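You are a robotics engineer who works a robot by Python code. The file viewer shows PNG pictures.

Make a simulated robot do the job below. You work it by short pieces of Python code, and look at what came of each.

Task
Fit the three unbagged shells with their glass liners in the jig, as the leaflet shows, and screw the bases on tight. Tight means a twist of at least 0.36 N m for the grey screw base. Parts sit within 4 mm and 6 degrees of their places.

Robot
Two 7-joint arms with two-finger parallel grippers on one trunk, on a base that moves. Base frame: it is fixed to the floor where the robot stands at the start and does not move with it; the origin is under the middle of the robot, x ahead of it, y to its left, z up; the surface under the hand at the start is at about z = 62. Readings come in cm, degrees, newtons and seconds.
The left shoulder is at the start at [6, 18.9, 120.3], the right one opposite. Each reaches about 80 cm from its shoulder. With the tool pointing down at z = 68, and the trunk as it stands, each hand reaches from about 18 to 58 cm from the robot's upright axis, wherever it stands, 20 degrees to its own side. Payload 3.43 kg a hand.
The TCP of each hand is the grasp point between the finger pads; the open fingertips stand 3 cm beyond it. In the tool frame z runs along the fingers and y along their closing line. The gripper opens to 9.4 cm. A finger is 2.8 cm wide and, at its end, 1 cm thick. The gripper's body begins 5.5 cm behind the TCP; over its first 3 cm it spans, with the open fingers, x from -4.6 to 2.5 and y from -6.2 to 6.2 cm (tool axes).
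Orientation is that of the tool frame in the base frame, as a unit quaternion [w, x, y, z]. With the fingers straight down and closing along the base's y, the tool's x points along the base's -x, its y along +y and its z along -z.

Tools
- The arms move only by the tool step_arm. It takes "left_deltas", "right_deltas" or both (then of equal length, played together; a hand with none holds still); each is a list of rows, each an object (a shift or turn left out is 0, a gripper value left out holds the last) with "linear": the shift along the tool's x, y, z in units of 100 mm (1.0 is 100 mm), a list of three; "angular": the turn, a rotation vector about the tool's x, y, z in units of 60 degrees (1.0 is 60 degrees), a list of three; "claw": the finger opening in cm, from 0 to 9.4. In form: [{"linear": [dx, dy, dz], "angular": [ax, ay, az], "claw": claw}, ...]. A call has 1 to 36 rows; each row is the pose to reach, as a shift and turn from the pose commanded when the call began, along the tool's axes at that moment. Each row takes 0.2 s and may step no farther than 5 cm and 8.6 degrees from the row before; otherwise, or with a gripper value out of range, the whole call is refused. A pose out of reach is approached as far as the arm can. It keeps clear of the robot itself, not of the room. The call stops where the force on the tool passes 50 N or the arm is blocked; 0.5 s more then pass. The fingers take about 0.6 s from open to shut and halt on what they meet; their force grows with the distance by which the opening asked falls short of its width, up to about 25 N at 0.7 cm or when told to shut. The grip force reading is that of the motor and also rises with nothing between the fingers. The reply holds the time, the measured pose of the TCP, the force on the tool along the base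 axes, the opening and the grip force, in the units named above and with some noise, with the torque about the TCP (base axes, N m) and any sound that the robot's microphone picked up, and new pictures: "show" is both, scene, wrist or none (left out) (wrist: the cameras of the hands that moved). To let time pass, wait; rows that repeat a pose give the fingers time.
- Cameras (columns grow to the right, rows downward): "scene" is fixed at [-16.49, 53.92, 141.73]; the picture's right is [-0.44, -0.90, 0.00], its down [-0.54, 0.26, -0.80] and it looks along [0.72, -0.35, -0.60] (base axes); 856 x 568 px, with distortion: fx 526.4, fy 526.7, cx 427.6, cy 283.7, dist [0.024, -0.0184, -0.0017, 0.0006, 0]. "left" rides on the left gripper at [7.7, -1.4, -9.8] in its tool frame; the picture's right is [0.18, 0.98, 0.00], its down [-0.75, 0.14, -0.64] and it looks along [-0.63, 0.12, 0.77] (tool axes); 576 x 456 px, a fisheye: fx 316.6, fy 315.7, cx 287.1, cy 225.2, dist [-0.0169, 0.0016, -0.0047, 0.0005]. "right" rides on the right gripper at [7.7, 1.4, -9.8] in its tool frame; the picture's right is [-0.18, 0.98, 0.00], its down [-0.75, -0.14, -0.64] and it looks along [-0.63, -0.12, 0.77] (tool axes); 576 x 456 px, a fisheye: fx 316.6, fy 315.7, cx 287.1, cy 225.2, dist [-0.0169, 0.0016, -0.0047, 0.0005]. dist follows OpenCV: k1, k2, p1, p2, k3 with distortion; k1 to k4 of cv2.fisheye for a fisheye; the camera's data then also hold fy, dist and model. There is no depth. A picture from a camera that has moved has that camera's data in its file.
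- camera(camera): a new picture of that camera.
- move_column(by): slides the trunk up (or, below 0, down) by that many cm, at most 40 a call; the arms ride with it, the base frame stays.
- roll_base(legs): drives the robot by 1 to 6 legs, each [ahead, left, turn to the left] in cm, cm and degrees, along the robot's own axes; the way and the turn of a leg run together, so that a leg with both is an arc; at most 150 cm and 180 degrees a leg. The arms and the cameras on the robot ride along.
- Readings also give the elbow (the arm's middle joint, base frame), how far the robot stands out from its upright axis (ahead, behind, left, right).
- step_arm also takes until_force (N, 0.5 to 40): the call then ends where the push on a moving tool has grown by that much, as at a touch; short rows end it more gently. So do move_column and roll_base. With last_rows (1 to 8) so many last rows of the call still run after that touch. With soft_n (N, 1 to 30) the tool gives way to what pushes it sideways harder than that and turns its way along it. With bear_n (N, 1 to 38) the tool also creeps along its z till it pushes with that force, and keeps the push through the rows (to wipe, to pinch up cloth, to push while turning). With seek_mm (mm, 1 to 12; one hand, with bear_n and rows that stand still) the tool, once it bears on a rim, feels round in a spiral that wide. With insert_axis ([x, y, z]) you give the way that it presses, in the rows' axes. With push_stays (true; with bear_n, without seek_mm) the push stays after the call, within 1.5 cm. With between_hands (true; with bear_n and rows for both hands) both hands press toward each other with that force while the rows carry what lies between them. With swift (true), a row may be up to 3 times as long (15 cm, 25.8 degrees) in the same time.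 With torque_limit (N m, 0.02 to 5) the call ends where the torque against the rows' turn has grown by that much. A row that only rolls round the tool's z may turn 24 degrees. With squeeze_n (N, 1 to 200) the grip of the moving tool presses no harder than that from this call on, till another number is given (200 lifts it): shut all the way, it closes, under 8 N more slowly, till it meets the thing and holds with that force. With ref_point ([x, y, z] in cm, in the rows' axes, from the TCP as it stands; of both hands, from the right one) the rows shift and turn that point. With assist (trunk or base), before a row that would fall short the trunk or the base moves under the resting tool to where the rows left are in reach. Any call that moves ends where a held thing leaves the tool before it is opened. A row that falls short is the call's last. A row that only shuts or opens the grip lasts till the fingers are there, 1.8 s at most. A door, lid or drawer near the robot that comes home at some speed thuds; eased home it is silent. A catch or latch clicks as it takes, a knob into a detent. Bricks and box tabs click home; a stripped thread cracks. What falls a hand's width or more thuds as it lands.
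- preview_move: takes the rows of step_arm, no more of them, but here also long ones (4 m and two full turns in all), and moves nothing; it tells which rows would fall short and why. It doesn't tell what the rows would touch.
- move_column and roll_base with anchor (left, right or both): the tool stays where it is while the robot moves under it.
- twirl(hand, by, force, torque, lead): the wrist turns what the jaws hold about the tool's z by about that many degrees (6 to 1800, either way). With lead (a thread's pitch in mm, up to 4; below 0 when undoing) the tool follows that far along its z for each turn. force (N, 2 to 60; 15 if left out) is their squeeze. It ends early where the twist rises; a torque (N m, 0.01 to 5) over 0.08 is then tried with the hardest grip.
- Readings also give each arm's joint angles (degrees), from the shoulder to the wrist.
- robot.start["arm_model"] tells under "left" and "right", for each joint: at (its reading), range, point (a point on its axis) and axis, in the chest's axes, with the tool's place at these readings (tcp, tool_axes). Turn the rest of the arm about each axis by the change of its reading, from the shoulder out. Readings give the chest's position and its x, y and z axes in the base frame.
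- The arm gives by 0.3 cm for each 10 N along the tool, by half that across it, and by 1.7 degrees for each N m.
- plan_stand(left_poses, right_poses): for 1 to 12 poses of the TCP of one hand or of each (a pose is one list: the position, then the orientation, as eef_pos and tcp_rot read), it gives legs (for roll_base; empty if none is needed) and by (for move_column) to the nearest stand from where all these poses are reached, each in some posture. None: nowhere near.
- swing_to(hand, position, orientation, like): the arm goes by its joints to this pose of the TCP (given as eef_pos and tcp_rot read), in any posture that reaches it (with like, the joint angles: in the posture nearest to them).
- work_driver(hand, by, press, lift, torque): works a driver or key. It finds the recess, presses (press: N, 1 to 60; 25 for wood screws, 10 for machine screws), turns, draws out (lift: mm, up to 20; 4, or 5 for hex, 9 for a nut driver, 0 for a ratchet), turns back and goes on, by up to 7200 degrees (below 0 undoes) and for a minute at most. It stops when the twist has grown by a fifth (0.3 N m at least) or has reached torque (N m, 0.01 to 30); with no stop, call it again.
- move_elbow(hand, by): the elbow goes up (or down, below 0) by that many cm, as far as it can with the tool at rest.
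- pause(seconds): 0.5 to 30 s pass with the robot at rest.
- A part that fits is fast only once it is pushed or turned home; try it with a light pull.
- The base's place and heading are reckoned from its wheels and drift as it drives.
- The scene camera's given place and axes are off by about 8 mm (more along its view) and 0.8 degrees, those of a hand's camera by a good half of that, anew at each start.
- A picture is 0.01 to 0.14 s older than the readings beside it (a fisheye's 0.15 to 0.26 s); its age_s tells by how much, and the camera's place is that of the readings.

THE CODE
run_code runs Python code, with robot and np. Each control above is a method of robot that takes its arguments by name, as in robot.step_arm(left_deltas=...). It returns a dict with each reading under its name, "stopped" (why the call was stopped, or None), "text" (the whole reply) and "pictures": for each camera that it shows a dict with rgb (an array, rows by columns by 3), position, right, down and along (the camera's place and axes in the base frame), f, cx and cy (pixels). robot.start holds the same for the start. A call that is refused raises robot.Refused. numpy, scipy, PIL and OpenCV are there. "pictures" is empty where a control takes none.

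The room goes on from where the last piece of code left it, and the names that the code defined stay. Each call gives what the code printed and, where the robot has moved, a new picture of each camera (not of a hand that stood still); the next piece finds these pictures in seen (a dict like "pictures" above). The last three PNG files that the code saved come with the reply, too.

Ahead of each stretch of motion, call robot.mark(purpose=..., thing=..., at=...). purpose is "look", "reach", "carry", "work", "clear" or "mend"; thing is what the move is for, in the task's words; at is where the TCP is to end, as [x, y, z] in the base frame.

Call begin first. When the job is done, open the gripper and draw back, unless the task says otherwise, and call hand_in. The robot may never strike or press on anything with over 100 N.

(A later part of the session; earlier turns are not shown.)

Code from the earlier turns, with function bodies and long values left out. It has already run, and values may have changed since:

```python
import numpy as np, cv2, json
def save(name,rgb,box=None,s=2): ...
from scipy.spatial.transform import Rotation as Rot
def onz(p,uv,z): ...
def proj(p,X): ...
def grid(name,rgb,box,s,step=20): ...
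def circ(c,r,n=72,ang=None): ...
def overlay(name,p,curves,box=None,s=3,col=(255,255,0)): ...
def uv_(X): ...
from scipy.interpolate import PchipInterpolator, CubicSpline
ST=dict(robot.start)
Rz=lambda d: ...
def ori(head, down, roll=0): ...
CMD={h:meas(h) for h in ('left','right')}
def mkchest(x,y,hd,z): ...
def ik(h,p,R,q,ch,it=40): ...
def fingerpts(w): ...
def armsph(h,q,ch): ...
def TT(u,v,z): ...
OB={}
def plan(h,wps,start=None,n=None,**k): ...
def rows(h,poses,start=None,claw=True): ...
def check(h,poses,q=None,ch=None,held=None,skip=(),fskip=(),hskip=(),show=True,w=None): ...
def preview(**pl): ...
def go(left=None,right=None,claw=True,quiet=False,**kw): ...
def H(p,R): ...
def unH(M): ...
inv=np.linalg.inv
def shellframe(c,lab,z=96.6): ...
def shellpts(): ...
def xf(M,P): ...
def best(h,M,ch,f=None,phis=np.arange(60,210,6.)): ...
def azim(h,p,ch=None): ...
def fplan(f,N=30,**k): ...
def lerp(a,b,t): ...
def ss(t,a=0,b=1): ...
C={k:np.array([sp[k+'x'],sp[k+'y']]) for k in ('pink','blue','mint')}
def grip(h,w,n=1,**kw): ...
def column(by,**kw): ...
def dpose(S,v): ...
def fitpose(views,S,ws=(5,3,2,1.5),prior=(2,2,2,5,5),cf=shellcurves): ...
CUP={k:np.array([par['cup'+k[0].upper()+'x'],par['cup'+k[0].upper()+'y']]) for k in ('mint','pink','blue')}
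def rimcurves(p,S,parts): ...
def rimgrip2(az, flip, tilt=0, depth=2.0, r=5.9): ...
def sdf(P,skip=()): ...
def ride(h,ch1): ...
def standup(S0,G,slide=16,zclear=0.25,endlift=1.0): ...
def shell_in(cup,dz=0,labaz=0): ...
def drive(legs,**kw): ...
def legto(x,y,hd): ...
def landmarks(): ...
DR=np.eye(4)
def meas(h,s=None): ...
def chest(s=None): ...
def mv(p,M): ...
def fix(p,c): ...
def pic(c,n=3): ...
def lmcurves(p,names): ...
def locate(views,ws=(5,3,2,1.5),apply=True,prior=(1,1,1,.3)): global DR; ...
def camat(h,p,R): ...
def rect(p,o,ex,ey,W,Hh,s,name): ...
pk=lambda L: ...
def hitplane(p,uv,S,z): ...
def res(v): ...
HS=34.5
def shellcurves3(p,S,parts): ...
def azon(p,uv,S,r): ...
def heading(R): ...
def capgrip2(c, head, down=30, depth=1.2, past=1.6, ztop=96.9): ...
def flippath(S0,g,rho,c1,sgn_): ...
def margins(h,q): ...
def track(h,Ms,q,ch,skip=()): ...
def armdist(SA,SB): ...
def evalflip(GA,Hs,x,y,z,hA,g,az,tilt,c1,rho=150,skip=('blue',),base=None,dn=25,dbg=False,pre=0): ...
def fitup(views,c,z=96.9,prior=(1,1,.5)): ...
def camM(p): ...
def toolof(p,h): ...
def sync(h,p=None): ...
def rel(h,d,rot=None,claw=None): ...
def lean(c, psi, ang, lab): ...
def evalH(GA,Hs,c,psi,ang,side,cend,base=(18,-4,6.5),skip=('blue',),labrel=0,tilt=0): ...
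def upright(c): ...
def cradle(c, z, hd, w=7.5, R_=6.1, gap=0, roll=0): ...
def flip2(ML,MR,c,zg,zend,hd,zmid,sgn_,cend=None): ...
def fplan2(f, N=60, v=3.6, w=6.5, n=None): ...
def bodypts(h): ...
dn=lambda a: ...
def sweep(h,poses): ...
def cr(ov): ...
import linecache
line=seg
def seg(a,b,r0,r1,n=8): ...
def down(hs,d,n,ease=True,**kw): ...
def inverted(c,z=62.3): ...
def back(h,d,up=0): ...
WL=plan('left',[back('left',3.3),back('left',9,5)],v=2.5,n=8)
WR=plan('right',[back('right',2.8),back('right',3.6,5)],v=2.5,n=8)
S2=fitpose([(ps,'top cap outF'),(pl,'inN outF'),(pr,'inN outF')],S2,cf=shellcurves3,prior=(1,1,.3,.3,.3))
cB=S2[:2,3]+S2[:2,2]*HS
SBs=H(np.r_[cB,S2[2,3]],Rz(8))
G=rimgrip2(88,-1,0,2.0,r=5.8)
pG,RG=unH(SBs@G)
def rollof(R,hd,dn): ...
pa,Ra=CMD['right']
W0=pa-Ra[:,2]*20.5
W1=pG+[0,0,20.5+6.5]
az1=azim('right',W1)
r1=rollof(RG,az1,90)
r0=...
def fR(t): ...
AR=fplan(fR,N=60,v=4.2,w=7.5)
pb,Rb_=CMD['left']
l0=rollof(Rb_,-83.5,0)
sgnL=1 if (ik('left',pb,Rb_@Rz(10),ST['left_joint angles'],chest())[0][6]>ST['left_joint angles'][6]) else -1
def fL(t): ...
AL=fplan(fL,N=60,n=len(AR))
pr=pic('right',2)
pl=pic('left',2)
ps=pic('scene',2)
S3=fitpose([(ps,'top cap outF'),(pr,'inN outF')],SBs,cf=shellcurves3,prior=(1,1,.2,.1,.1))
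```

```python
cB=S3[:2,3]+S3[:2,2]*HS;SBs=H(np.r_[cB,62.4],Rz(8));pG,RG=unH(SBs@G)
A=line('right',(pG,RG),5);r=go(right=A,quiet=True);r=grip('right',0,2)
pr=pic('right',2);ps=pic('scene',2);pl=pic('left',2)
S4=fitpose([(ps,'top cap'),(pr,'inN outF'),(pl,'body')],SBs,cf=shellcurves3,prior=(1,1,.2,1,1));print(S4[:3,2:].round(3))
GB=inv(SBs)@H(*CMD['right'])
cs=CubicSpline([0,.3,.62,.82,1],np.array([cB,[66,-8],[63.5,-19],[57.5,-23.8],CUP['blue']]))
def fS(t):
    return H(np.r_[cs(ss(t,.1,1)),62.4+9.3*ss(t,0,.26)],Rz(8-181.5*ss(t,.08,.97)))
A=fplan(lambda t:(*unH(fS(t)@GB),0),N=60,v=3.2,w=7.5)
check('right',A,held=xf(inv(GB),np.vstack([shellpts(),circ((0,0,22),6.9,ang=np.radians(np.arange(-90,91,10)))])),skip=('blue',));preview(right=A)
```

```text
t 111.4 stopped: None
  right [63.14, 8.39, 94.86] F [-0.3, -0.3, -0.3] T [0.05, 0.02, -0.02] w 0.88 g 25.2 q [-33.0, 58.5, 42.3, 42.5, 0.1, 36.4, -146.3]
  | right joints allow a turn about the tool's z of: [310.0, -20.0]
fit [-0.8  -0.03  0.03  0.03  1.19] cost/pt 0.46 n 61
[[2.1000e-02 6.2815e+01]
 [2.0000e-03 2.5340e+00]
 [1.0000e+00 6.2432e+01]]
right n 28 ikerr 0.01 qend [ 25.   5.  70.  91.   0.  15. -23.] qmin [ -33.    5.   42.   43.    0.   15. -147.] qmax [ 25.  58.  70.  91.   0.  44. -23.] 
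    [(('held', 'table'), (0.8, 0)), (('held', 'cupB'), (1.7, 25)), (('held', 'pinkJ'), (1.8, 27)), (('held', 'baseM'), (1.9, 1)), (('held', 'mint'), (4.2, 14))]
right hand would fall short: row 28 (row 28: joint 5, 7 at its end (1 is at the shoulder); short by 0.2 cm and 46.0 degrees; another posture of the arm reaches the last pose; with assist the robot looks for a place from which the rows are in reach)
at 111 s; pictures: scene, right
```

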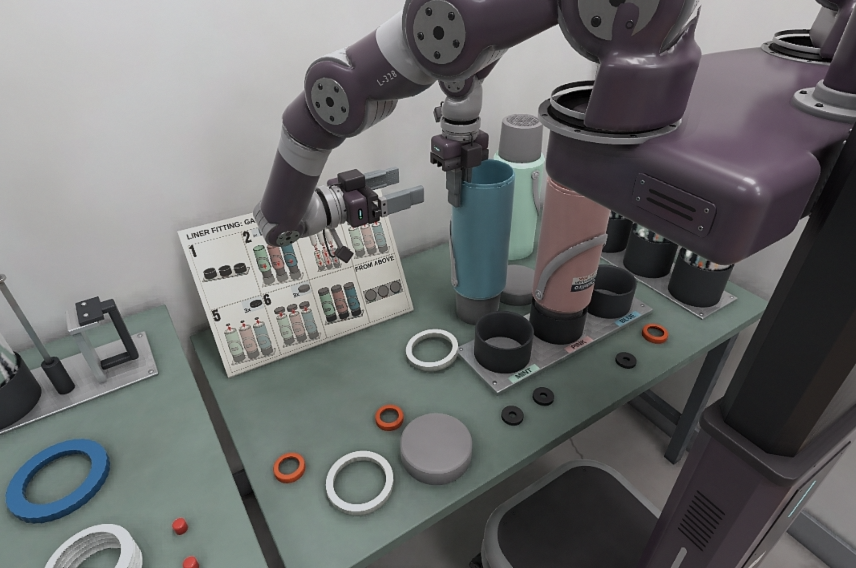

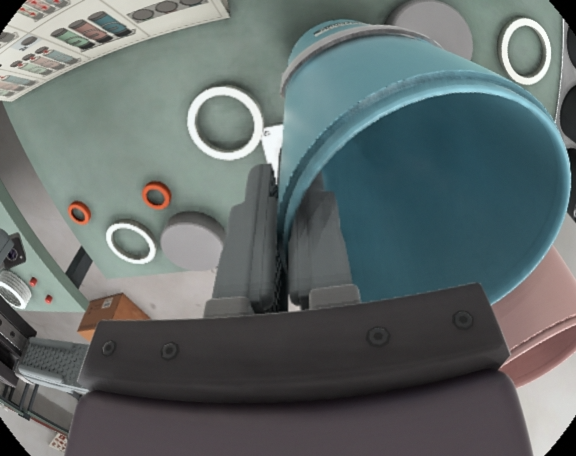

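```python
def fS(t):
    return H(np.r_[cs(ss(t,.1,1)),62.4+9.3*ss(t,0,.26)],Rz(8-179*ss(t,.08,.97)))
A=fplan(lambda t:(*unH(fS(t)@GB),0),N=60,v=3.2,w=7.2)
pv=robot.preview_move(right_deltas=rows('right',A))['text'];print(pv)
if 'every row' in pv:
    robot.mark(purpose='carry',thing='blue shell',at=[float(x) for x in (shell_in('blue')@GB)[:3,3]])
    r=go(right=A)
    pr=pic('right',3);ps=pic('scene',3)
    SH=H(*meas('right'))@inv(GB)
    SHf=fitpose([(ps,'top cap'),(pr,'inN outF')],SH,cf=shellcurves3,prior=(1,1,.2,2,2));print(SH[:3,2:].round(3),SHf[:3,2:].round(3),CUP['blue'])
    overlay('a.png',ps,[shellcurves3(ps,SHf,'top cap body')[0],circ((*CUP['blue'],69.9),5.3)],(540,160,700,330),6)
    overlay('b.png',pr,[shellcurves3(pr,SHf,'top cap body inN outF')[0],circ((*CUP['blue'],69.9),5.66)],(200,0,576,300),3)
```

```text
every row is in reach
t 118.4 stopped: None
  right [52.87, -30.61, 104.04] F [0.6, 0.8, -2.8] T [-0.09, 0.0, 0.01] w 0.88 g 25.2 q [24.6, 5.6, 67.9, 92.2, 0.9, 14.5, -26.2]
  | right joints allow a turn about the tool's z of: [360.0, -140.0]
fit [ 0.53 -0.19  0.18 -0.39 -0.97] cost/pt 0.28 n 63
[[ 4.0000e-03  5.1673e+01]
 [-4.0000e-03 -2.4547e+01]
 [ 1.0000e+00  7.1565e+01]] [[ 2.2000e-02  5.1119e+01]
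 [-8.0000e-03 -2.4448e+01]
 [ 1.0000e+00  7.1748e+01]] [ 51.8124659  -24.65461677]
at 118 s; pictures: scene, right, left, a.png, b.png
```

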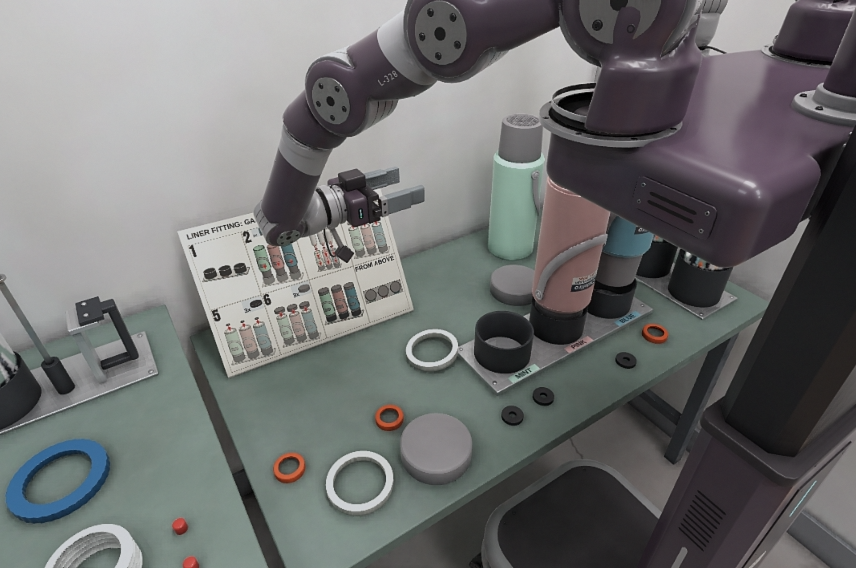

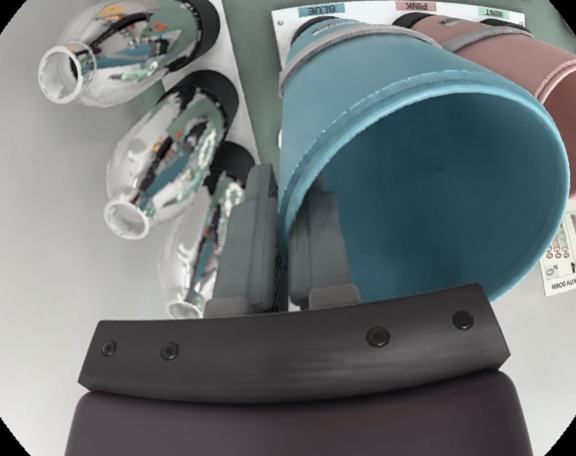

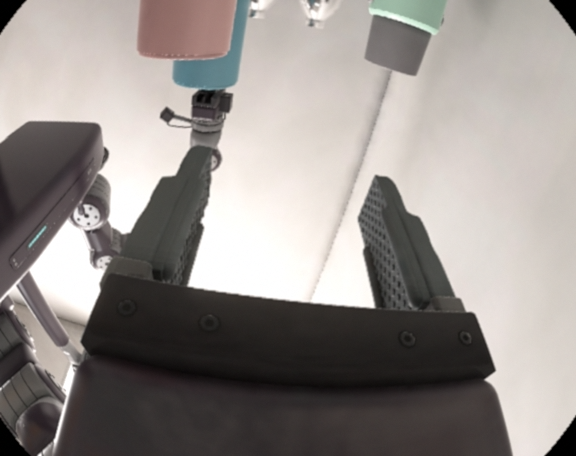

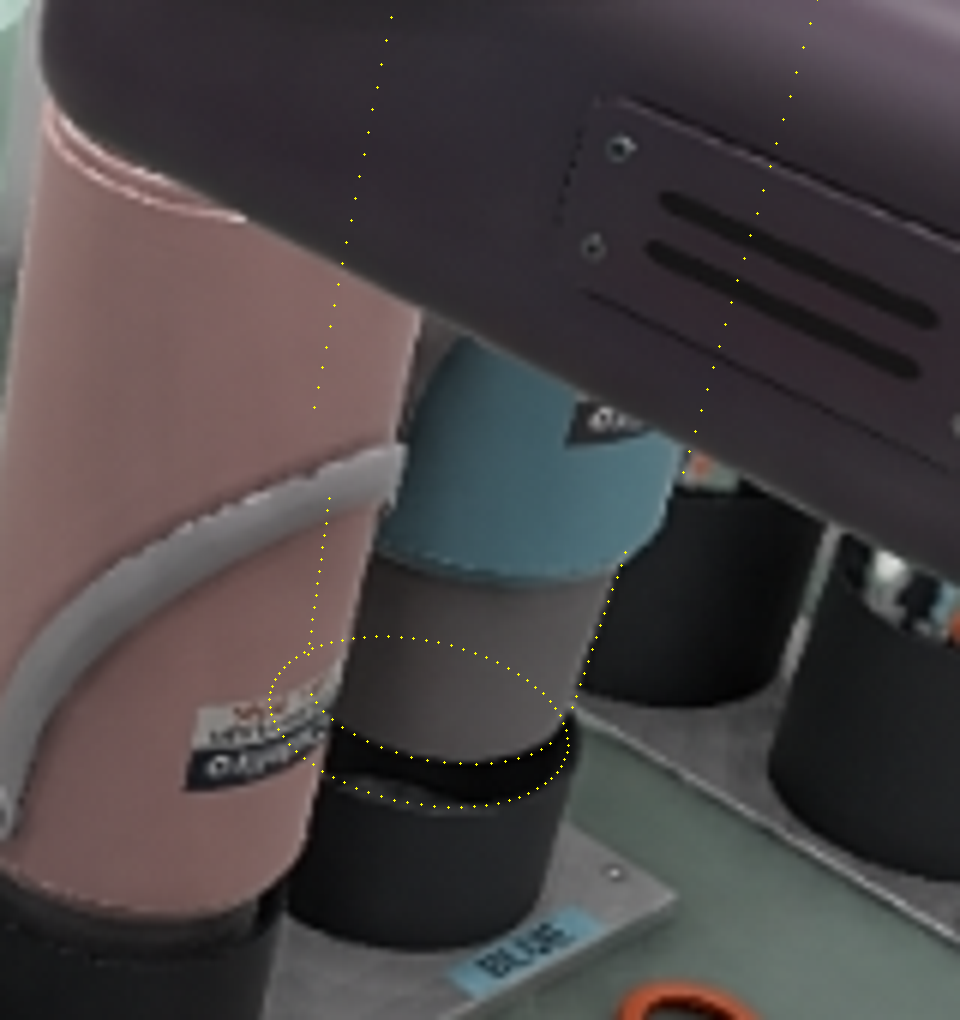

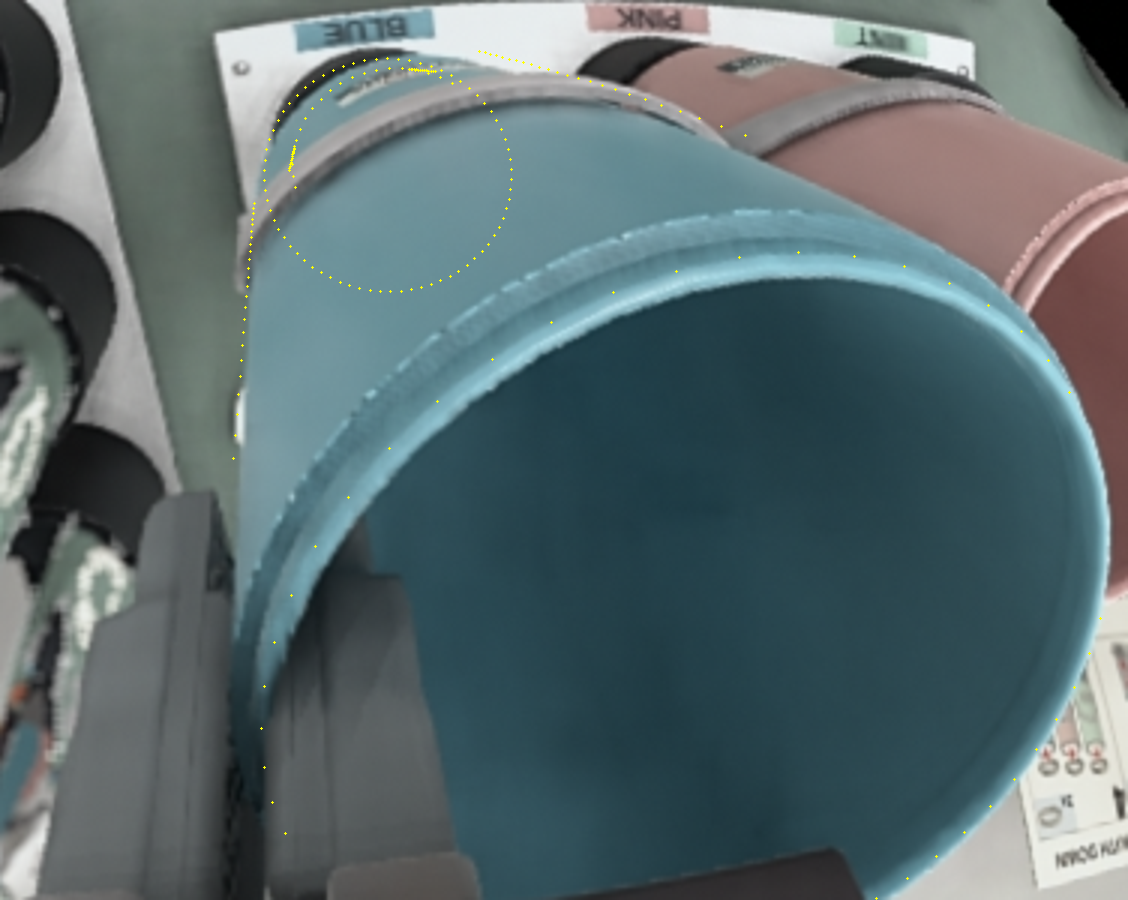

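```python
def masked(cf,masks):
    keep={}
    def f(p,S,parts):
        X,T=cf(p,S,parts);k=id(p)
        if k not in keep: keep[k]=masks[k](proj(p,X)) if k in masks else np.ones(len(X),bool)
        return X[keep[k]],T[keep[k]]
    return f
def sc4(p,S,parts):
    X,T=shellcurves3(p,S,parts)
    if 'wide' in parts:
        o=inv(S)[:3]@np.r_[p['position'],1];a=np.arctan2(o[1],o[0])+np.radians(np.linspace(-50,50,24))
        X=np.vstack([X,xf(S,circ((0,0,9),6.1,ang=a))]);T=np.vstack([T,np.c_[-np.sin(a),np.cos(a),0*a]@S[:3,:3].T])
    return X,T
ms={id(ps):lambda u:(u[:,0]>606+(250-u[:,1])*.2)&(u[:,1]>240),id(pr):lambda u:~((u[:,1]>165)&(u[:,0]<365))&~((u[:,1]>280))&~((u[:,0]>335)&(u[:,1]<60))&~((u[:,1]>55)&(u[:,1]<100)&(u[:,0]<290))}
for S0_ in (SH,SHf):
    cf=masked(sc4,ms);Sx=fitpose([(ps,'top cap sh'),(pr,'body wide inN outF')],S0_,ws=(4,3,2),cf=cf,prior=(1,1,.3,2,2));print(Sx[:3,2:].round(3))
overlay('a.png',ps,[cf(ps,Sx,'top cap sh')[0],circ((*CUP['blue'],69.9),5.66),circ((*CUP['blue'],63.43),5.66)],(570,230,670,330),9)
overlay('b.png',pr,[cf(pr,Sx,'body wide inN outF')[0],circ((*CUP['blue'],63.43),5.66),circ((*CUP['pink'],63.43),5.66)],(250,0,450,150),6)
```

```text
fit [ 0.49 -0.32  0.14 -0.57 -0.93] cost/pt 0.55 n 90
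[[ 2.2000e-02  5.1135e+01]
 [-1.1000e-02 -2.4315e+01]
 [ 1.0000e+00  7.1709e+01]]
fit [ 0.   -0.1  -0.03 -0.14 -0.02] cost/pt 0.48 n 86
[[ 2.3000e-02  5.1098e+01]
 [-1.0000e-02 -2.4349e+01]
 [ 1.0000e+00  7.1720e+01]]
at 118 s; pictures: a.png, b.png
```

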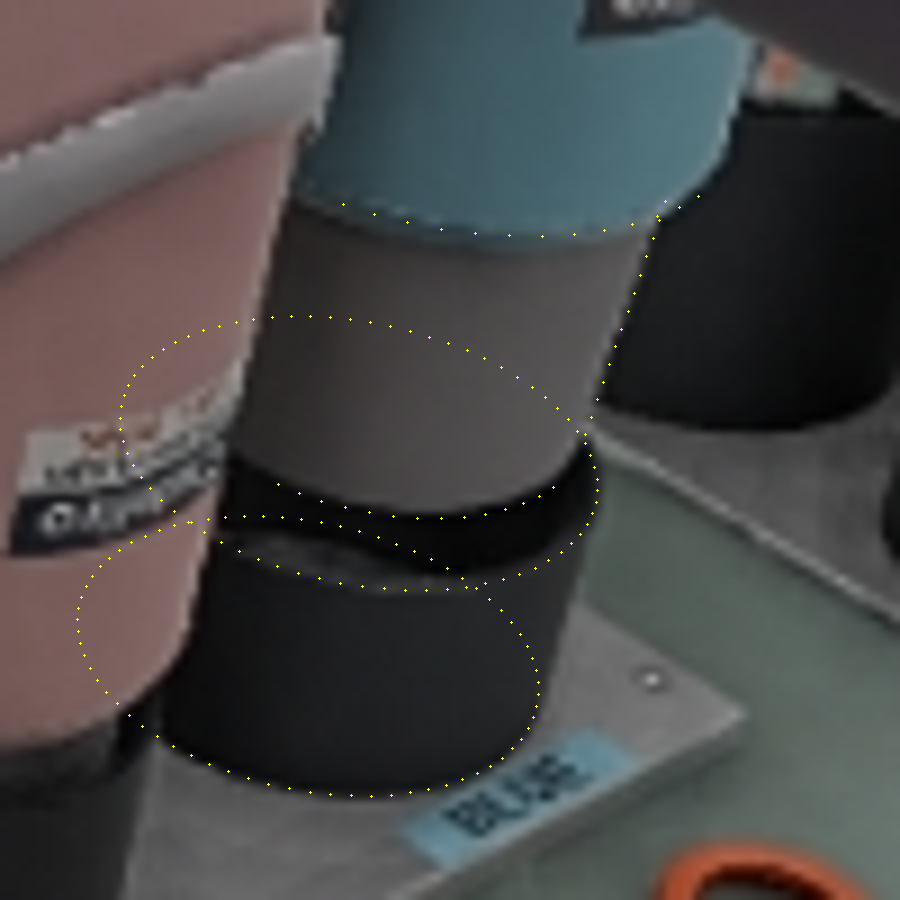

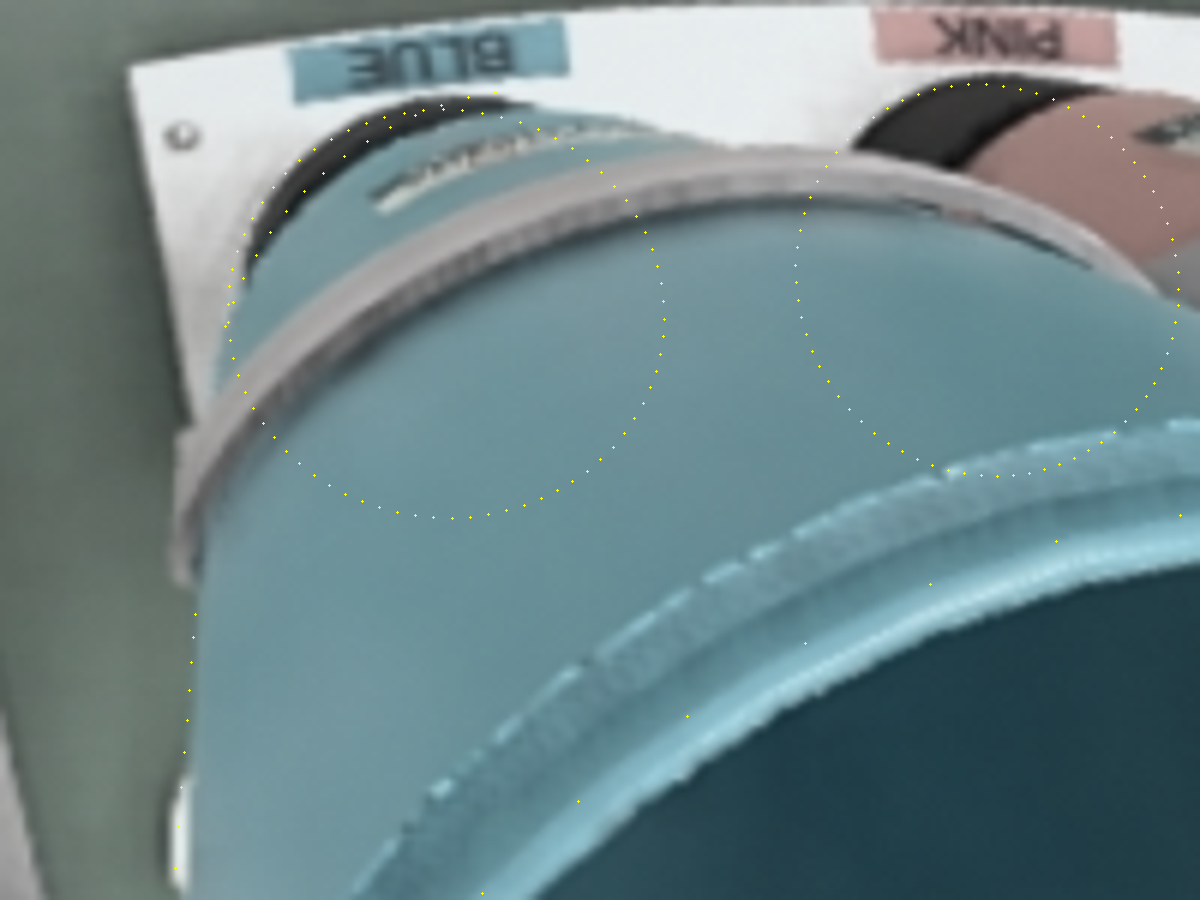

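```python
p,R=CMD['right'];d=np.array([.4,-.15,0])
A=[(p+d*min(1,(i+1)/2)-[0,0,z],R,0) for i,z in enumerate([.4,.9,1.4,1.9,2.4,2.9,3.4,3.9,4.4,4.9,5.4,5.9,6.4,6.9,7.3,7.7,8.0,8.3,8.6,8.9,9.2])]
r=go(right=A,until_force=4)
print((H(*meas('right'))@inv(GB))[:3,2:].round(3))
```

```text
t 122.7 stopped: stopped in row 19 (right hand): the force on the tool changed by as much as was asked; the commanded pose now lies on the row's line, as far along as the tool got
  right [53.12, -30.72, 96.17] F [-0.2, -0.3, -3.0] T [-0.15, 0.0, 0.02] w 0.87 g 25.0 q [24.7, 20.6, 72.7, 79.9, 2.7, 6.8, -27.8]
  | right joints allow a turn about the tool's z of: [360.0, -140.0]
  | stopped in row 19 (right hand): the force on the tool changed by as much as was asked; the commanded pose now lies on the row's line, as far along as the tool got
[[ 0.0000e+00  5.2100e+01]
 [-4.0000e-03 -2.4642e+01]
 [ 1.0000e+00  6.3693e+01]]
at 123 s; pictures: scene, right
```

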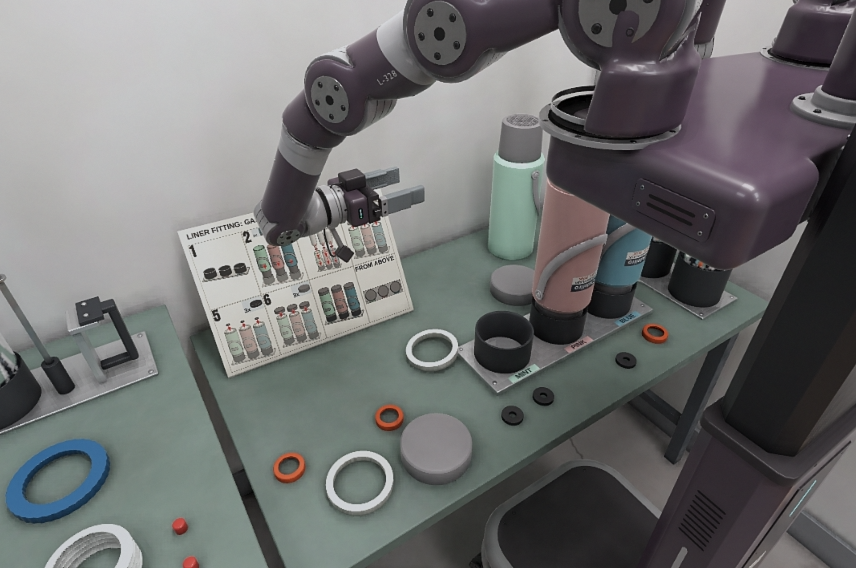

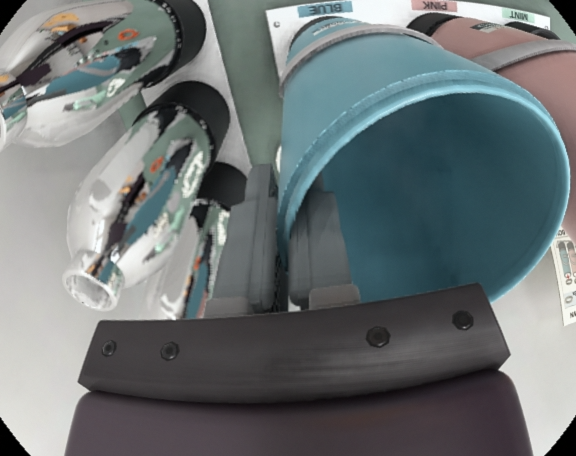

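```python
keys=sorted([k for k in linecache.cache if k.startswith('code')],key=lambda s:int(s[4:]))
OB['blueJ']=[(*CUP['blue'],6.2,70,98.2),(*CUP['blue'],6.9,73,88)];OB.pop('blue',None)
print(uv_(chest()[0]),heading(chest()[1]) if False else ST['robot x, y, heading'])
def clr(h,poses,q,ch,held=None,skip=(),step=1):
    B=bodypts(h)[::3];Fp=fingerpts(7.5)[::4];worst=(99,None);m=99
    for i,(p,R,c) in list(enumerate(poses))[::step]:
        q,e=ik(h,p,R,q,ch);m=min(m,margins(h,q) if e<.1 else -10);S=armsph(h,q,ch)
        parts=[('arm',S[:,:3],S[:,3]),('body',np.vstack([B,Fp])@R.T+p,0)]+([('held',held@R.T+p,0)] if held is not None else [])
        for nm,P,r in parts:
            for k,d in sdf(P,skip).items():
                if nm=='held' and k=='table': continue
                x=float((d-r).min())
                if x<worst[0]: worst=(round(x,1),nm,k,i)
    return round(m),worst,q
res=[]
for u in (57,60):
  for v in (20,23,26):
    for v0 in (v,v+5):
        c=TT(u,v,0)[:2];ch=mkchest(*TT(17.7,v0,0)[:2],6.5,115.5)
        a,b=cradle(c,80.7,-83.5,gap=-1),cradle(c,80.7,96.5,gap=-1);Ma,Mb=H(*a),H(*b)
        T_=flip2(None,None,c,80.7,78.2,96.5,90,-1)
        P=[[(*unH(T_(t)@M),7.5) for t in np.linspace(0,1,15)] for M in (Ma,Mb)]
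        hl=xf(inv(Ma)@shellframe(c,275,96.8),shellpts())
        ql=ik('left',*a,[18,82,38,34,-107,-97,24],ch)[0];qr=ik('right',*b,[7,83,26,55,-96,-91,15],ch)[0]
        L=clr('left',P[0],ql,ch,hl,skip=('mint',));Rr=clr('right',P[1],qr,ch,skip=('mint',))
        print(u,v,v0,L[:2],L[2].round(0),Rr[:2],Rr[2].round(0))
```

```text
[17.6 -5.8] [18.34, -4.2, 6.4]
57 20 20 (5, (2.6, 'arm', 'tableL', 14)) [  14.   84.   66.    7. -103.  -95. -158.] (5, (-1.2, 'arm', 'pinkJ', 14)) [  14.   84.   51.   31. -104.  -93. -166.]
57 20 25 (5, (2.6, 'arm', 'tableL', 14)) [   6.   83.   68.    7.  -95.  -92. -158.] (7, (-0.5, 'arm', 'pinkJ', 14)) [  22.   87.   47.   30. -111.  -96. -165.]
57 23 23 (5, (-0.1, 'arm', 'tableL', 14)) [  14.   84.   66.    7. -103.  -95. -158.] (5, (1.7, 'arm', 'pinkJ', 14)) [  14.   84.   51.   31. -104.  -93. -166.]
57 23 28 (5, (-0.1, 'arm', 'tableL', 14)) [   6.   83.   68.    7.  -95.  -92. -158.] (7, (2.1, 'arm', 'pinkJ', 14)) [  22.   87.   47.   30. -111.  -96. -165.]
57 26 26 (5, (-2.1, 'arm', 'tableL', 14)) [  14.   84.   66.    7. -103.  -95. -158.] (5, (4.2, 'arm', 'cupM', 14)) [  14.   84.   51.   31. -104.  -93. -166.]
57 26 31 (5, (-2.1, 'arm', 'tableL', 14)) [   6.   83.   68.    7.  -95.  -92. -158.] (7, (4.2, 'arm', 'cupM', 14)) [  22.   87.   47.   30. -111.  -96. -165.]
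60 20 20 (2, (1.7, 'held', 'leaflet', 5)) [  13.   90.   58.    4. -101.  -96. -152.] (11, (-0.9, 'arm', 'pinkJ', 14)) [  13.   89.   45.   27. -102.  -94. -161.]
60 20 25 (2, (1.7, 'held', 'leaflet', 5)) [   5.   88.   60.    4.  -95.  -92. -153.] (13, (0.4, 'arm', 'pinkJ', 14)) [  20.   92.   41.   25. -109.  -98. -159.]
60 23 23 (2, (-0.1, 'arm', 'tableL', 14)) [  13.   90.   58.    4. -101.  -96. -152.] (11, (2.0, 'arm', 'pinkJ', 14)) [  13.   89.   45.   27. -102.  -94. -161.]
60 23 28 (2, (-0.1, 'arm', 'tableL', 14)) [   5.   88.   60.    4.  -95.  -92. -153.] (13, (3.3, 'arm', 'pinkJ', 13)) [  20.   92.   41.   25. -109.  -98. -159.]
60 26 26 (2, (-2.1, 'arm', 'tableL', 14)) [  13.   90.   58.    4. -101.  -96. -152.] (11, (5.0, 'arm', 'pinkJ', 14)) [  13.   89.   45.   27. -102.  -94. -161.]
60 26 31 (2, (-2.1, 'arm', 'tableL', 14)) [   5.   88.   60.    4.  -95.  -92. -153.] (13, (5.5, 'arm', 'cupM', 14)) [  20.   92.   41.   25. -109.  -98. -159.]
at 123 s; pictures: none, as the robot has not moved
```

```python
ps=pic('scene')
for nm,u in dict(plateA=(157,373),plateB=(142,333),brk=(103,380),brk2=(130,358),holder=(62,388),edge1=(166,306),edge2=(283,567)).items(): print(nm,uv_(onz(ps,u,72)).round(1))
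for z in (82,86,90): print(z,uv_(onz(ps,(90,305),z)).round(1))
for z in (95,100,105): print('rod',z,uv_(onz(ps,(2,278),z)).round(1))
sync('left',pic('left',1))
p,R=CMD['right'];pl_,Rl_=CMD['left']
CM=TT(58.5,23.5,0)[:2];V0=23.0
dv=V0-uv_(chest()[0])[1];sh=TT(0,dv,0)
pc,Rc_=cradle(CM,99,-83.5,gap=6.5);print(pc-sh,pl_)
A=[(p-[0,0,.15],R,3.0)]*2+plan('right',[(p+[0,0,7],R,3.0),(p+[2,1,10],R,3.0)],start=(p-[0,0,.15],R,3.0))
AL=[(pl_,Rl_,7.5)]*2+plan('left',[(pc-sh,Rc_,7.5)],n=len(A)-2)
check('right',A,fskip=('blueJ',));check('left',AL);preview(left=AL,right=A)
```

```text
plateA [71.7 59.8]
plateB [84.4 60.2]
brk [75.1 68. ]
brk2 [78.3 63.2]
holder [76.9 74.2]
edge1 [90.5 54.6]
edge2 [27.6 53. ]
82 [83.6 65.7]
86 [77.3 64.9]
90 [70.9 64.1]
rod 95 [77.1 73.2]
rod 100 [67.6 71.1]
rod 105 [58.2 69. ]
[57.10385847 15.57564769 99.        ] [61.03544706 21.98413305 99.19907086]
right n 7 ikerr 0.00 qend [ 22.   4.  65.  91.   1.  20. -23.] qmin [ 22.   4.  65.  79.   1.   7. -27.] qmax [ 25.  21.  72.  91.   2.  20. -23.] 
    [(('body', 'blueJ'), (3.3, 0)), (('arm', 'blueJ'), (6.4, 0)), (('fing', 'lin2'), (8.6, 1)), (('body', 'pinkJ'), (9.1, 0)), (('body', 'lin2'), (9.2, 1))]
left n 7 ikerr 0.01 qend [  25.   89.   17.   62. -115.  -95.   10.] qmin [  25.   89.    5.   44. -117. -104.   10.] qmax [  29.  102.   17.   62. -115.  -95.   25.] 
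    [(('body', 'leaflet'), (14.9, 1)), (('fing', 'pinkJ'), (15.8, 6)), (('fing', 'leaflet'), (15.8, 0)), (('arm', 'leaflet'), (17.7, 1)), (('body', 'wallB'), (22.4, 0))]
every row is in reach
at 123 s; pictures: scene
```

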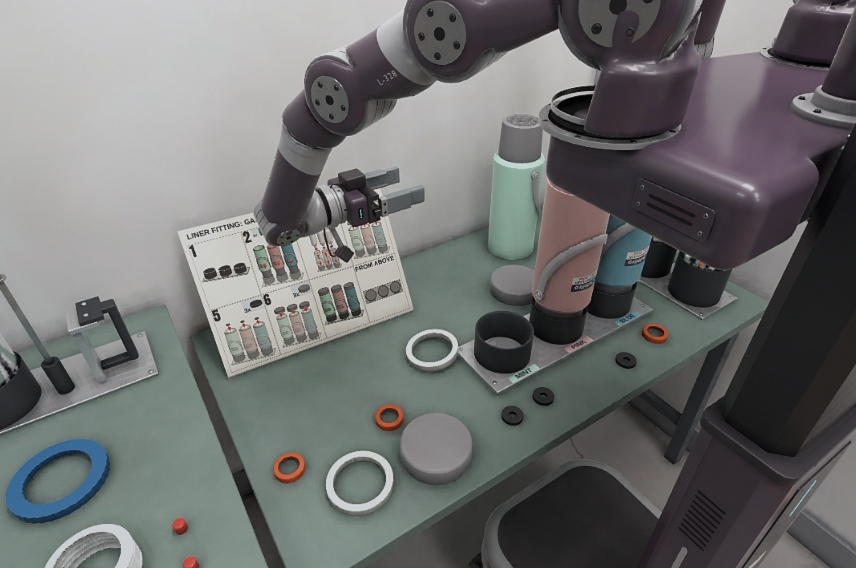

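```python
print(ST['stands out'],robot.start['stands out'])
grid('a.png',ps['rgb'],(460,320,790,568),4)
grid('b.png',ps['rgb'],(150,380,400,568),4)
for u in [(672,461),(668,457),(680,458)]: print(uv_(onz(ps,u,0)).round(1))
for z in (15,20,25,30): print(z,[uv_(onz(ps,u,z)).round(1) for u in [(484,535),(500,503),(580,461),(605,468)]])
```

```text
[51.2, 26.0, 45.3, 35.4] [47.3, 23.0, 37.0, 41.4]
[ 31.7 -58.7]
[ 33.3 -58.9]
[ 31.1 -61.6]
15 [array([38.8,  8.5]), array([43.1,  0.1]), array([ 40.8, -25.9]), array([ 35.7, -29.9])]
20 [array([36.9, 10.4]), array([41. ,  2.2]), array([ 38.8, -22.7]), array([ 33.9, -26.5])]
25 [array([35. , 12.2]), array([38.9,  4.4]), array([ 36.8, -19.5]), array([ 32.1, -23.2])]
30 [array([33., 14.]), array([36.9,  6.5]), array([ 34.9, -16.3]), array([ 30.3, -19.9])]
at 123 s; pictures: a.png, b.png
```

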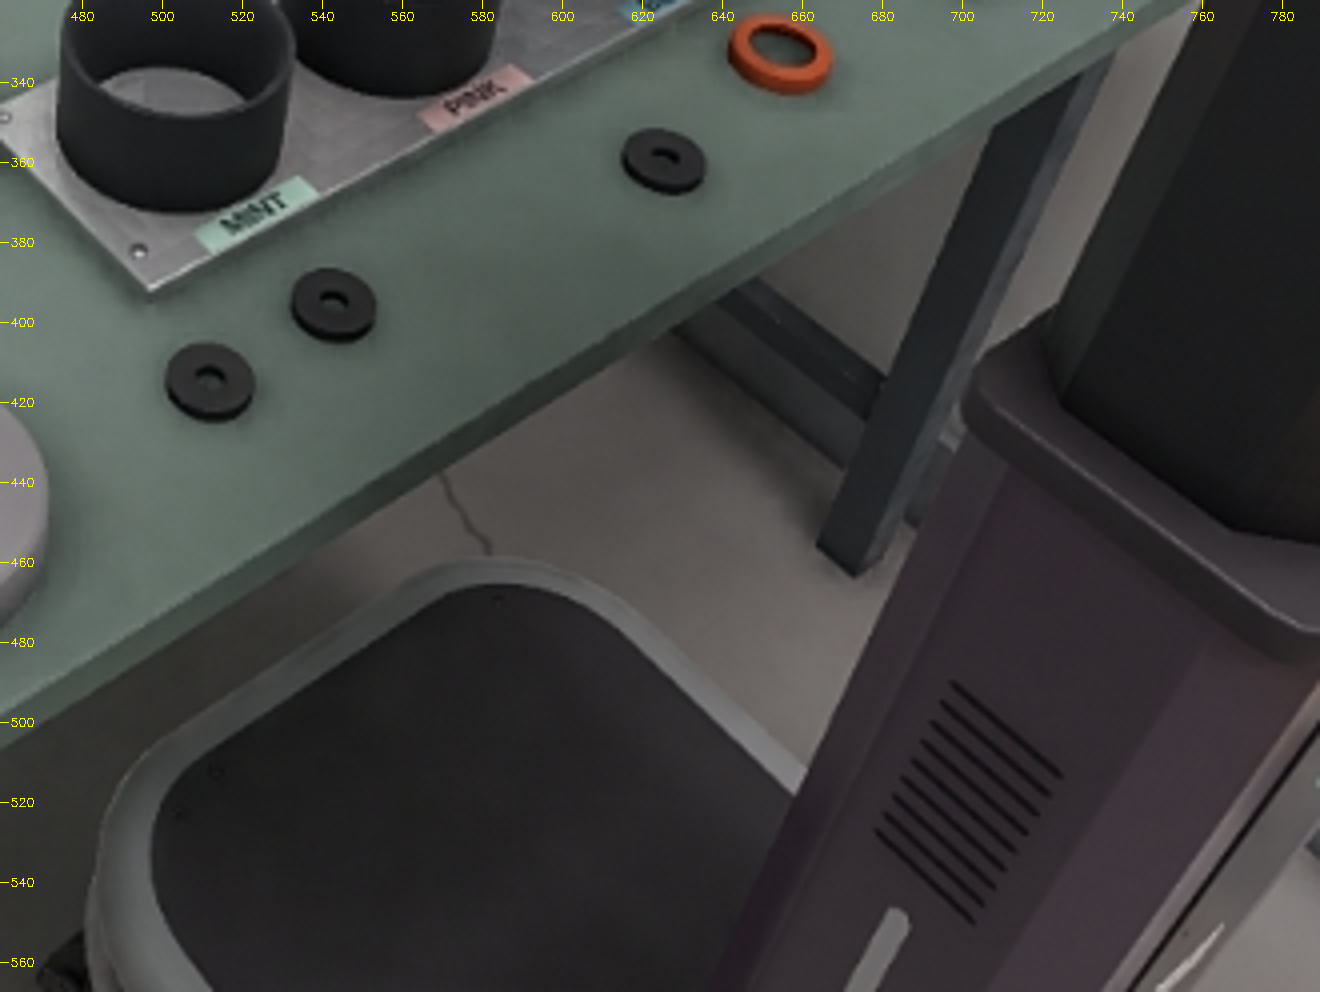

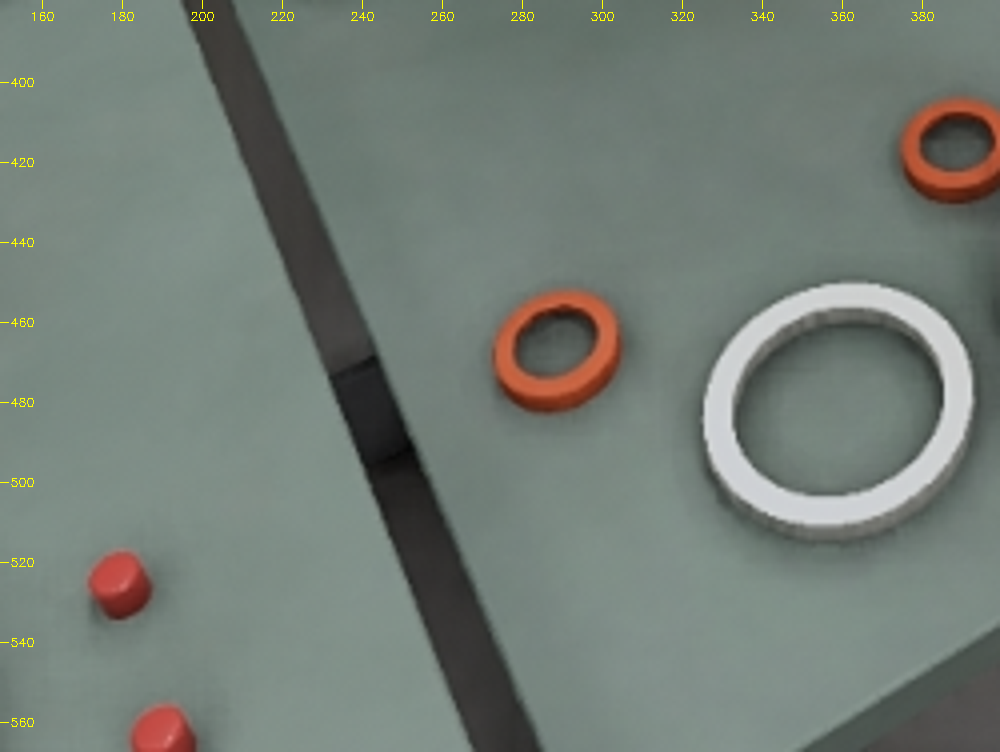

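```python
for z in (5,10,15): print(z,uv_(onz(ps,(469,561),z)).round(1))
def evalflip(u,v,u0,v0,hd=6.5,zc=115.5,ax=96.5):
    c=TT(u,v,0)[:2];ch=mkchest(*TT(u0,v0,0)[:2],hd,zc)
    a,b=cradle(c,80.7,ax-180,gap=-1),cradle(c,80.7,ax,gap=-1);Ma,Mb=H(*a),H(*b)
    T_=flip2(None,None,c,80.7,78.2,ax,90,-1)
    P=[[(*unH(T_(t)@M),7.5) for t in np.linspace(0,1,15)] for M in (Ma,Mb)]
    hl=xf(inv(Ma)@shellframe(c,275,96.8),shellpts())
    ql=ik('left',*a,[18,82,38,34,-107,-97,24],ch)[0];qr=ik('right',*b,[7,83,26,55,-96,-91,15],ch)[0]
    L=clr('left',P[0],ql,ch,hl,skip=('mint','tableL'));Rr=clr('right',P[1],qr,ch,skip=('mint',))
    print(u,v,u0,v0,L[:2],L[2].round(0),Rr[:2],Rr[2].round(0))
for a in [(58,24,17.7,19),(58,24,20,19),(58,24.5,20,17),(57,24,19,20)]: evalflip(*a)
ch=mkchest(*TT(20,19,0)[:2],6.5,133)
for hd in (-20,-10,0):
    for c in (C['mint'],TT(76,-4,0)[:2],TT(62,0,0)[:2],TT(58,24,0)[:2]):
        pg,Rg=capgrip2(c,hd,20,depth=1.15,past=1.0);m,q=best('right',H(pg,Rg),ch,f=lambda q:q[5]<0);print(hd,c.round(0),round(m),q.round(0) if q is not None else q,uv_(pg-Rg[:,2]*20.5).round(0))
```

```text
5 [39.4 12.1]
10 [37.6 13.7]
15 [35.8 15.2]
58 24 17.7 19 (3, (-0.9, 'arm', 'tableL', 14)) [  21.   89.   59.    5. -109. -100. -154.] (6, (1.8, 'arm', 'pinkJ', 14)) [   6.   84.   51.   31.  -96.  -91. -166.]
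58 24 20 19 (6, (-0.9, 'arm', 'tableL', 14)) [  23.   85.   65.    8. -111.  -99. -158.] (2, (2.1, 'arm', 'pinkJ', 14)) [   6.   81.   55.   33.  -96.  -91. -170.]
58 24.5 20 17 (5, (-1.3, 'arm', 'tableL', 14)) [  26.   87.   61.    7. -114. -101. -157.] (2, (2.2, 'arm', 'pinkJ', 14)) [   2.   81.   56.   33.  -92.  -90. -170.]
57 24 19 20 (6, (-0.9, 'arm', 'tableL', 14)) [  21.   84.   66.    8. -110.  -98. -159.] (2, (2.0, 'arm', 'pinkJ', 14)) [   8.   81.   55.   33.  -98.  -91. -170.]
-20 [ 82. -19.] 48 [ 29.  70.  41.  50.  -2. -52.   1.] [ 61. -19.]
-20 [76.  5.] 45 [ -9.  65.  42.  73.  36. -70.  -0.] [58.  5.]
-20 [62.  7.] 30 [-27.  64.  48.  92.  50. -85.  19.] [44.  9.]
-20 [55. 30.] 44 [-68.  70.  34.  70.  96. -71.  -6.] [40. 33.]
-10 [ 82. -19.] 49 [ 34.  73.  36.  53. -20. -53.   7.] [ 60. -22.]
-10 [76.  5.] 41 [ -3.  59.  54.  67.  20. -70.  -0.] [56.  2.]
-10 [62.  7.] 25 [-19.  56.  64.  84.  33. -90.  14.] [42.  6.]
-10 [55. 30.] 45 [-67.  66.  41.  74.  84. -70.  -0.] [38. 30.]
0 [ 82. -19.] 39 [ 38.  72.  43.  41. -40. -50.  16.] [ 59. -26.]
0 [76.  5.] 39 [  3.  67.  38.  81.   3. -76.   0.] [56. -2.]
0 [62.  7.] 22 [ -8.  52.  72.  79.  14. -93.   6.] [42.  2.]
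0 [55. 30.] 43 [-66.  63.  46.  77.  71. -72.   6.] [38. 26.]
at 123 s; pictures: none, as the robot has not moved
```

```python
U0,V0=18.5,19.5;CM=TT(58,23.5,0)[:2]
sh=TT(U0,V0,0)-np.r_[chest()[0][:2],0]
pc,Rc_=cradle(CM,99,-83.5,gap=6.0)
AL=[(pl_,Rl_,7.5)]*2+plan('left',[(pc-sh,Rc_,7.5)],n=len(A)-2)
robot.mark(purpose='clear',thing='blue shell',at=[float(x) for x in A[-1][0]])
r=go(left=AL,right=A)
def goto(u,v,hd=6.5):
    # wanted chest place in the corrected frame -> odometry frame
    c=chest()[0];x0,y0,h0=ST['robot x, y, heading'];d=inv(DR)[:3,:3]@(TT(u,v,0)-np.r_[c[:2],0]);dy=np.degrees(np.arctan2(DR[1,0],DR[0,0]))
    return drive([legto(x0+d[0],y0+d[1],hd-dy)])
robot.mark(purpose='reach',thing='mint shell',at=[79.3,-18.6,97.5])
r=goto(U0,V0)
pr=pic('right',3);ps=pic('scene',3)
```

```text
t 124.5 stopped: None
  left [55.57, 18.3, 98.77] F [-0.6, 0.5, -0.5] T [0.0, 0.02, -0.03] w 7.52 g 0.1 q [30.2, 90.1, 17.4, 60.8, -119.7, -96.2, 10.1]
  right [54.97, -29.77, 106.16] F [0.0, -0.8, 0.3] T [0.0, 0.01, 0.0] w 2.97 g 0.1 q [21.7, 4.3, 64.5, 91.9, 0.7, 19.3, -22.6]
  | left joints allow a turn about the tool's z of: [190.0, -160.0]
  | right joints allow a turn about the tool's z of: [190.0, -150.0]
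t 127.0 stopped: None
  left [53.68, 43.73, 98.88] F [-0.1, 0.3, -0.4] T [-0.03, 0.01, -0.02] w 7.52 g 0.1 q [30.1, 90.1, 17.4, 60.7, -119.7, -96.1, 10.2]
  right [52.97, -4.28, 106.21] F [-1.0, 0.5, -1.0] T [-0.05, 0.03, 0.03] w 2.97 g 0.1 q [21.7, 4.3, 64.5, 91.9, 0.8, 19.3, -22.8]
[16.16, 21.25, 6.6] [16.44, 21.58, 132.7] [45.0, 26.2, 42.5, 34.5]
at 127 s; pictures: scene, right, left
```

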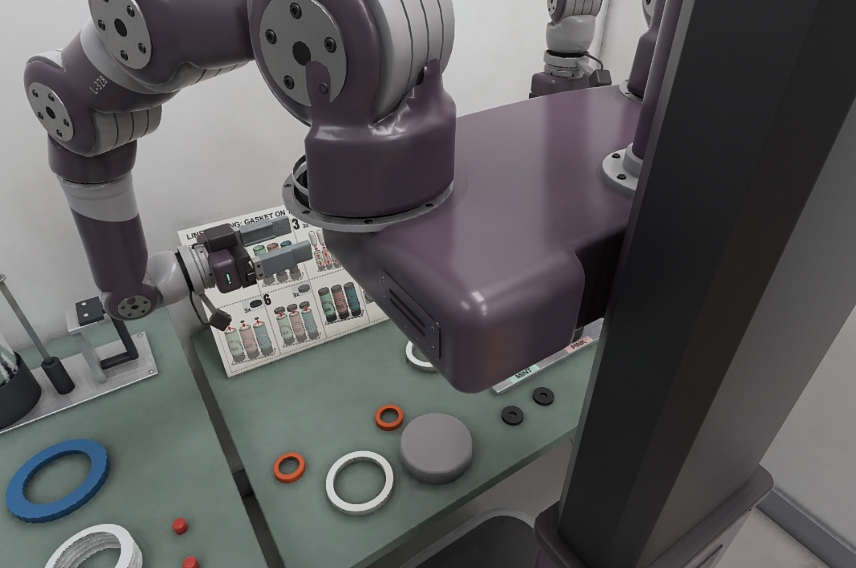

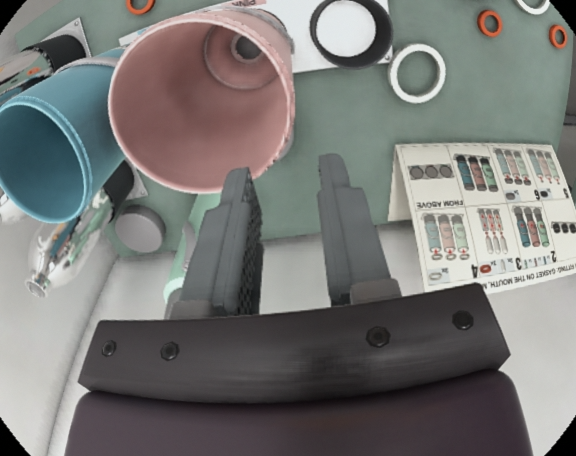

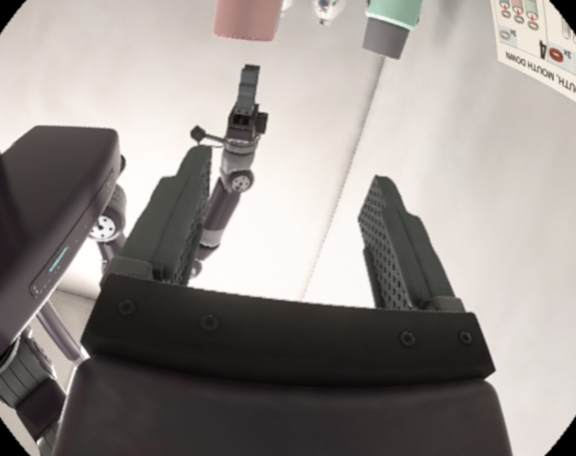

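```python
pr=pic('right',6)
v=locate([(pr,'cupM baseR g1')])
pr=pic('right',6);pl=pic('left',3)
overlay('a.png',pr,[lmcurves(pr,'cupM baseR g1 g3')[0],circ((*CUP['pink'],98.1),5.75),circ((*CUP['blue'],98.1),5.75)],(0,0,576,300),3)
save('b.png',pr['rgb'],(185,0,305,110),9)
for k in ('pink','blue'):
    S_=fitpose([(pr,'inN outF')],shell_in(k,.2),cf=shellcurves3,prior=(1,1,1,.01,.01));print(k,S_[:3,3].round(2),CUP[k])
Sm=fitpose([(pl,'top cap sh')],shellframe(C['mint'],275,96.85),cf=shellcurves3,prior=(1,1,.3,.01,.01));print(Sm[:3,3],C['mint'])
```

```text
drift x,y,yaw,z [ 0.21 -0.12  0.09 -0.35] cost/pt 0.33 125
fit [-0.37 -0.07  0.21 -0.    0.  ] cost/pt 0.24 n 36
pink [50.49 -9.68 63.81] [50.12878586 -9.80017909]
fit [-0.64  1.11 -0.7  -0.   -0.  ] cost/pt 0.40 n 39
blue [ 52.57 -25.68  62.9 ] [ 51.8124659  -24.65461677]
fit [-0.   -0.02  0.36  0.    0.  ] cost/pt 0.09 n 73
[ 82.26640288 -19.08352465  96.48894348] [ 82.24352494 -19.08760734]
at 127 s; pictures: a.png, b.png
```

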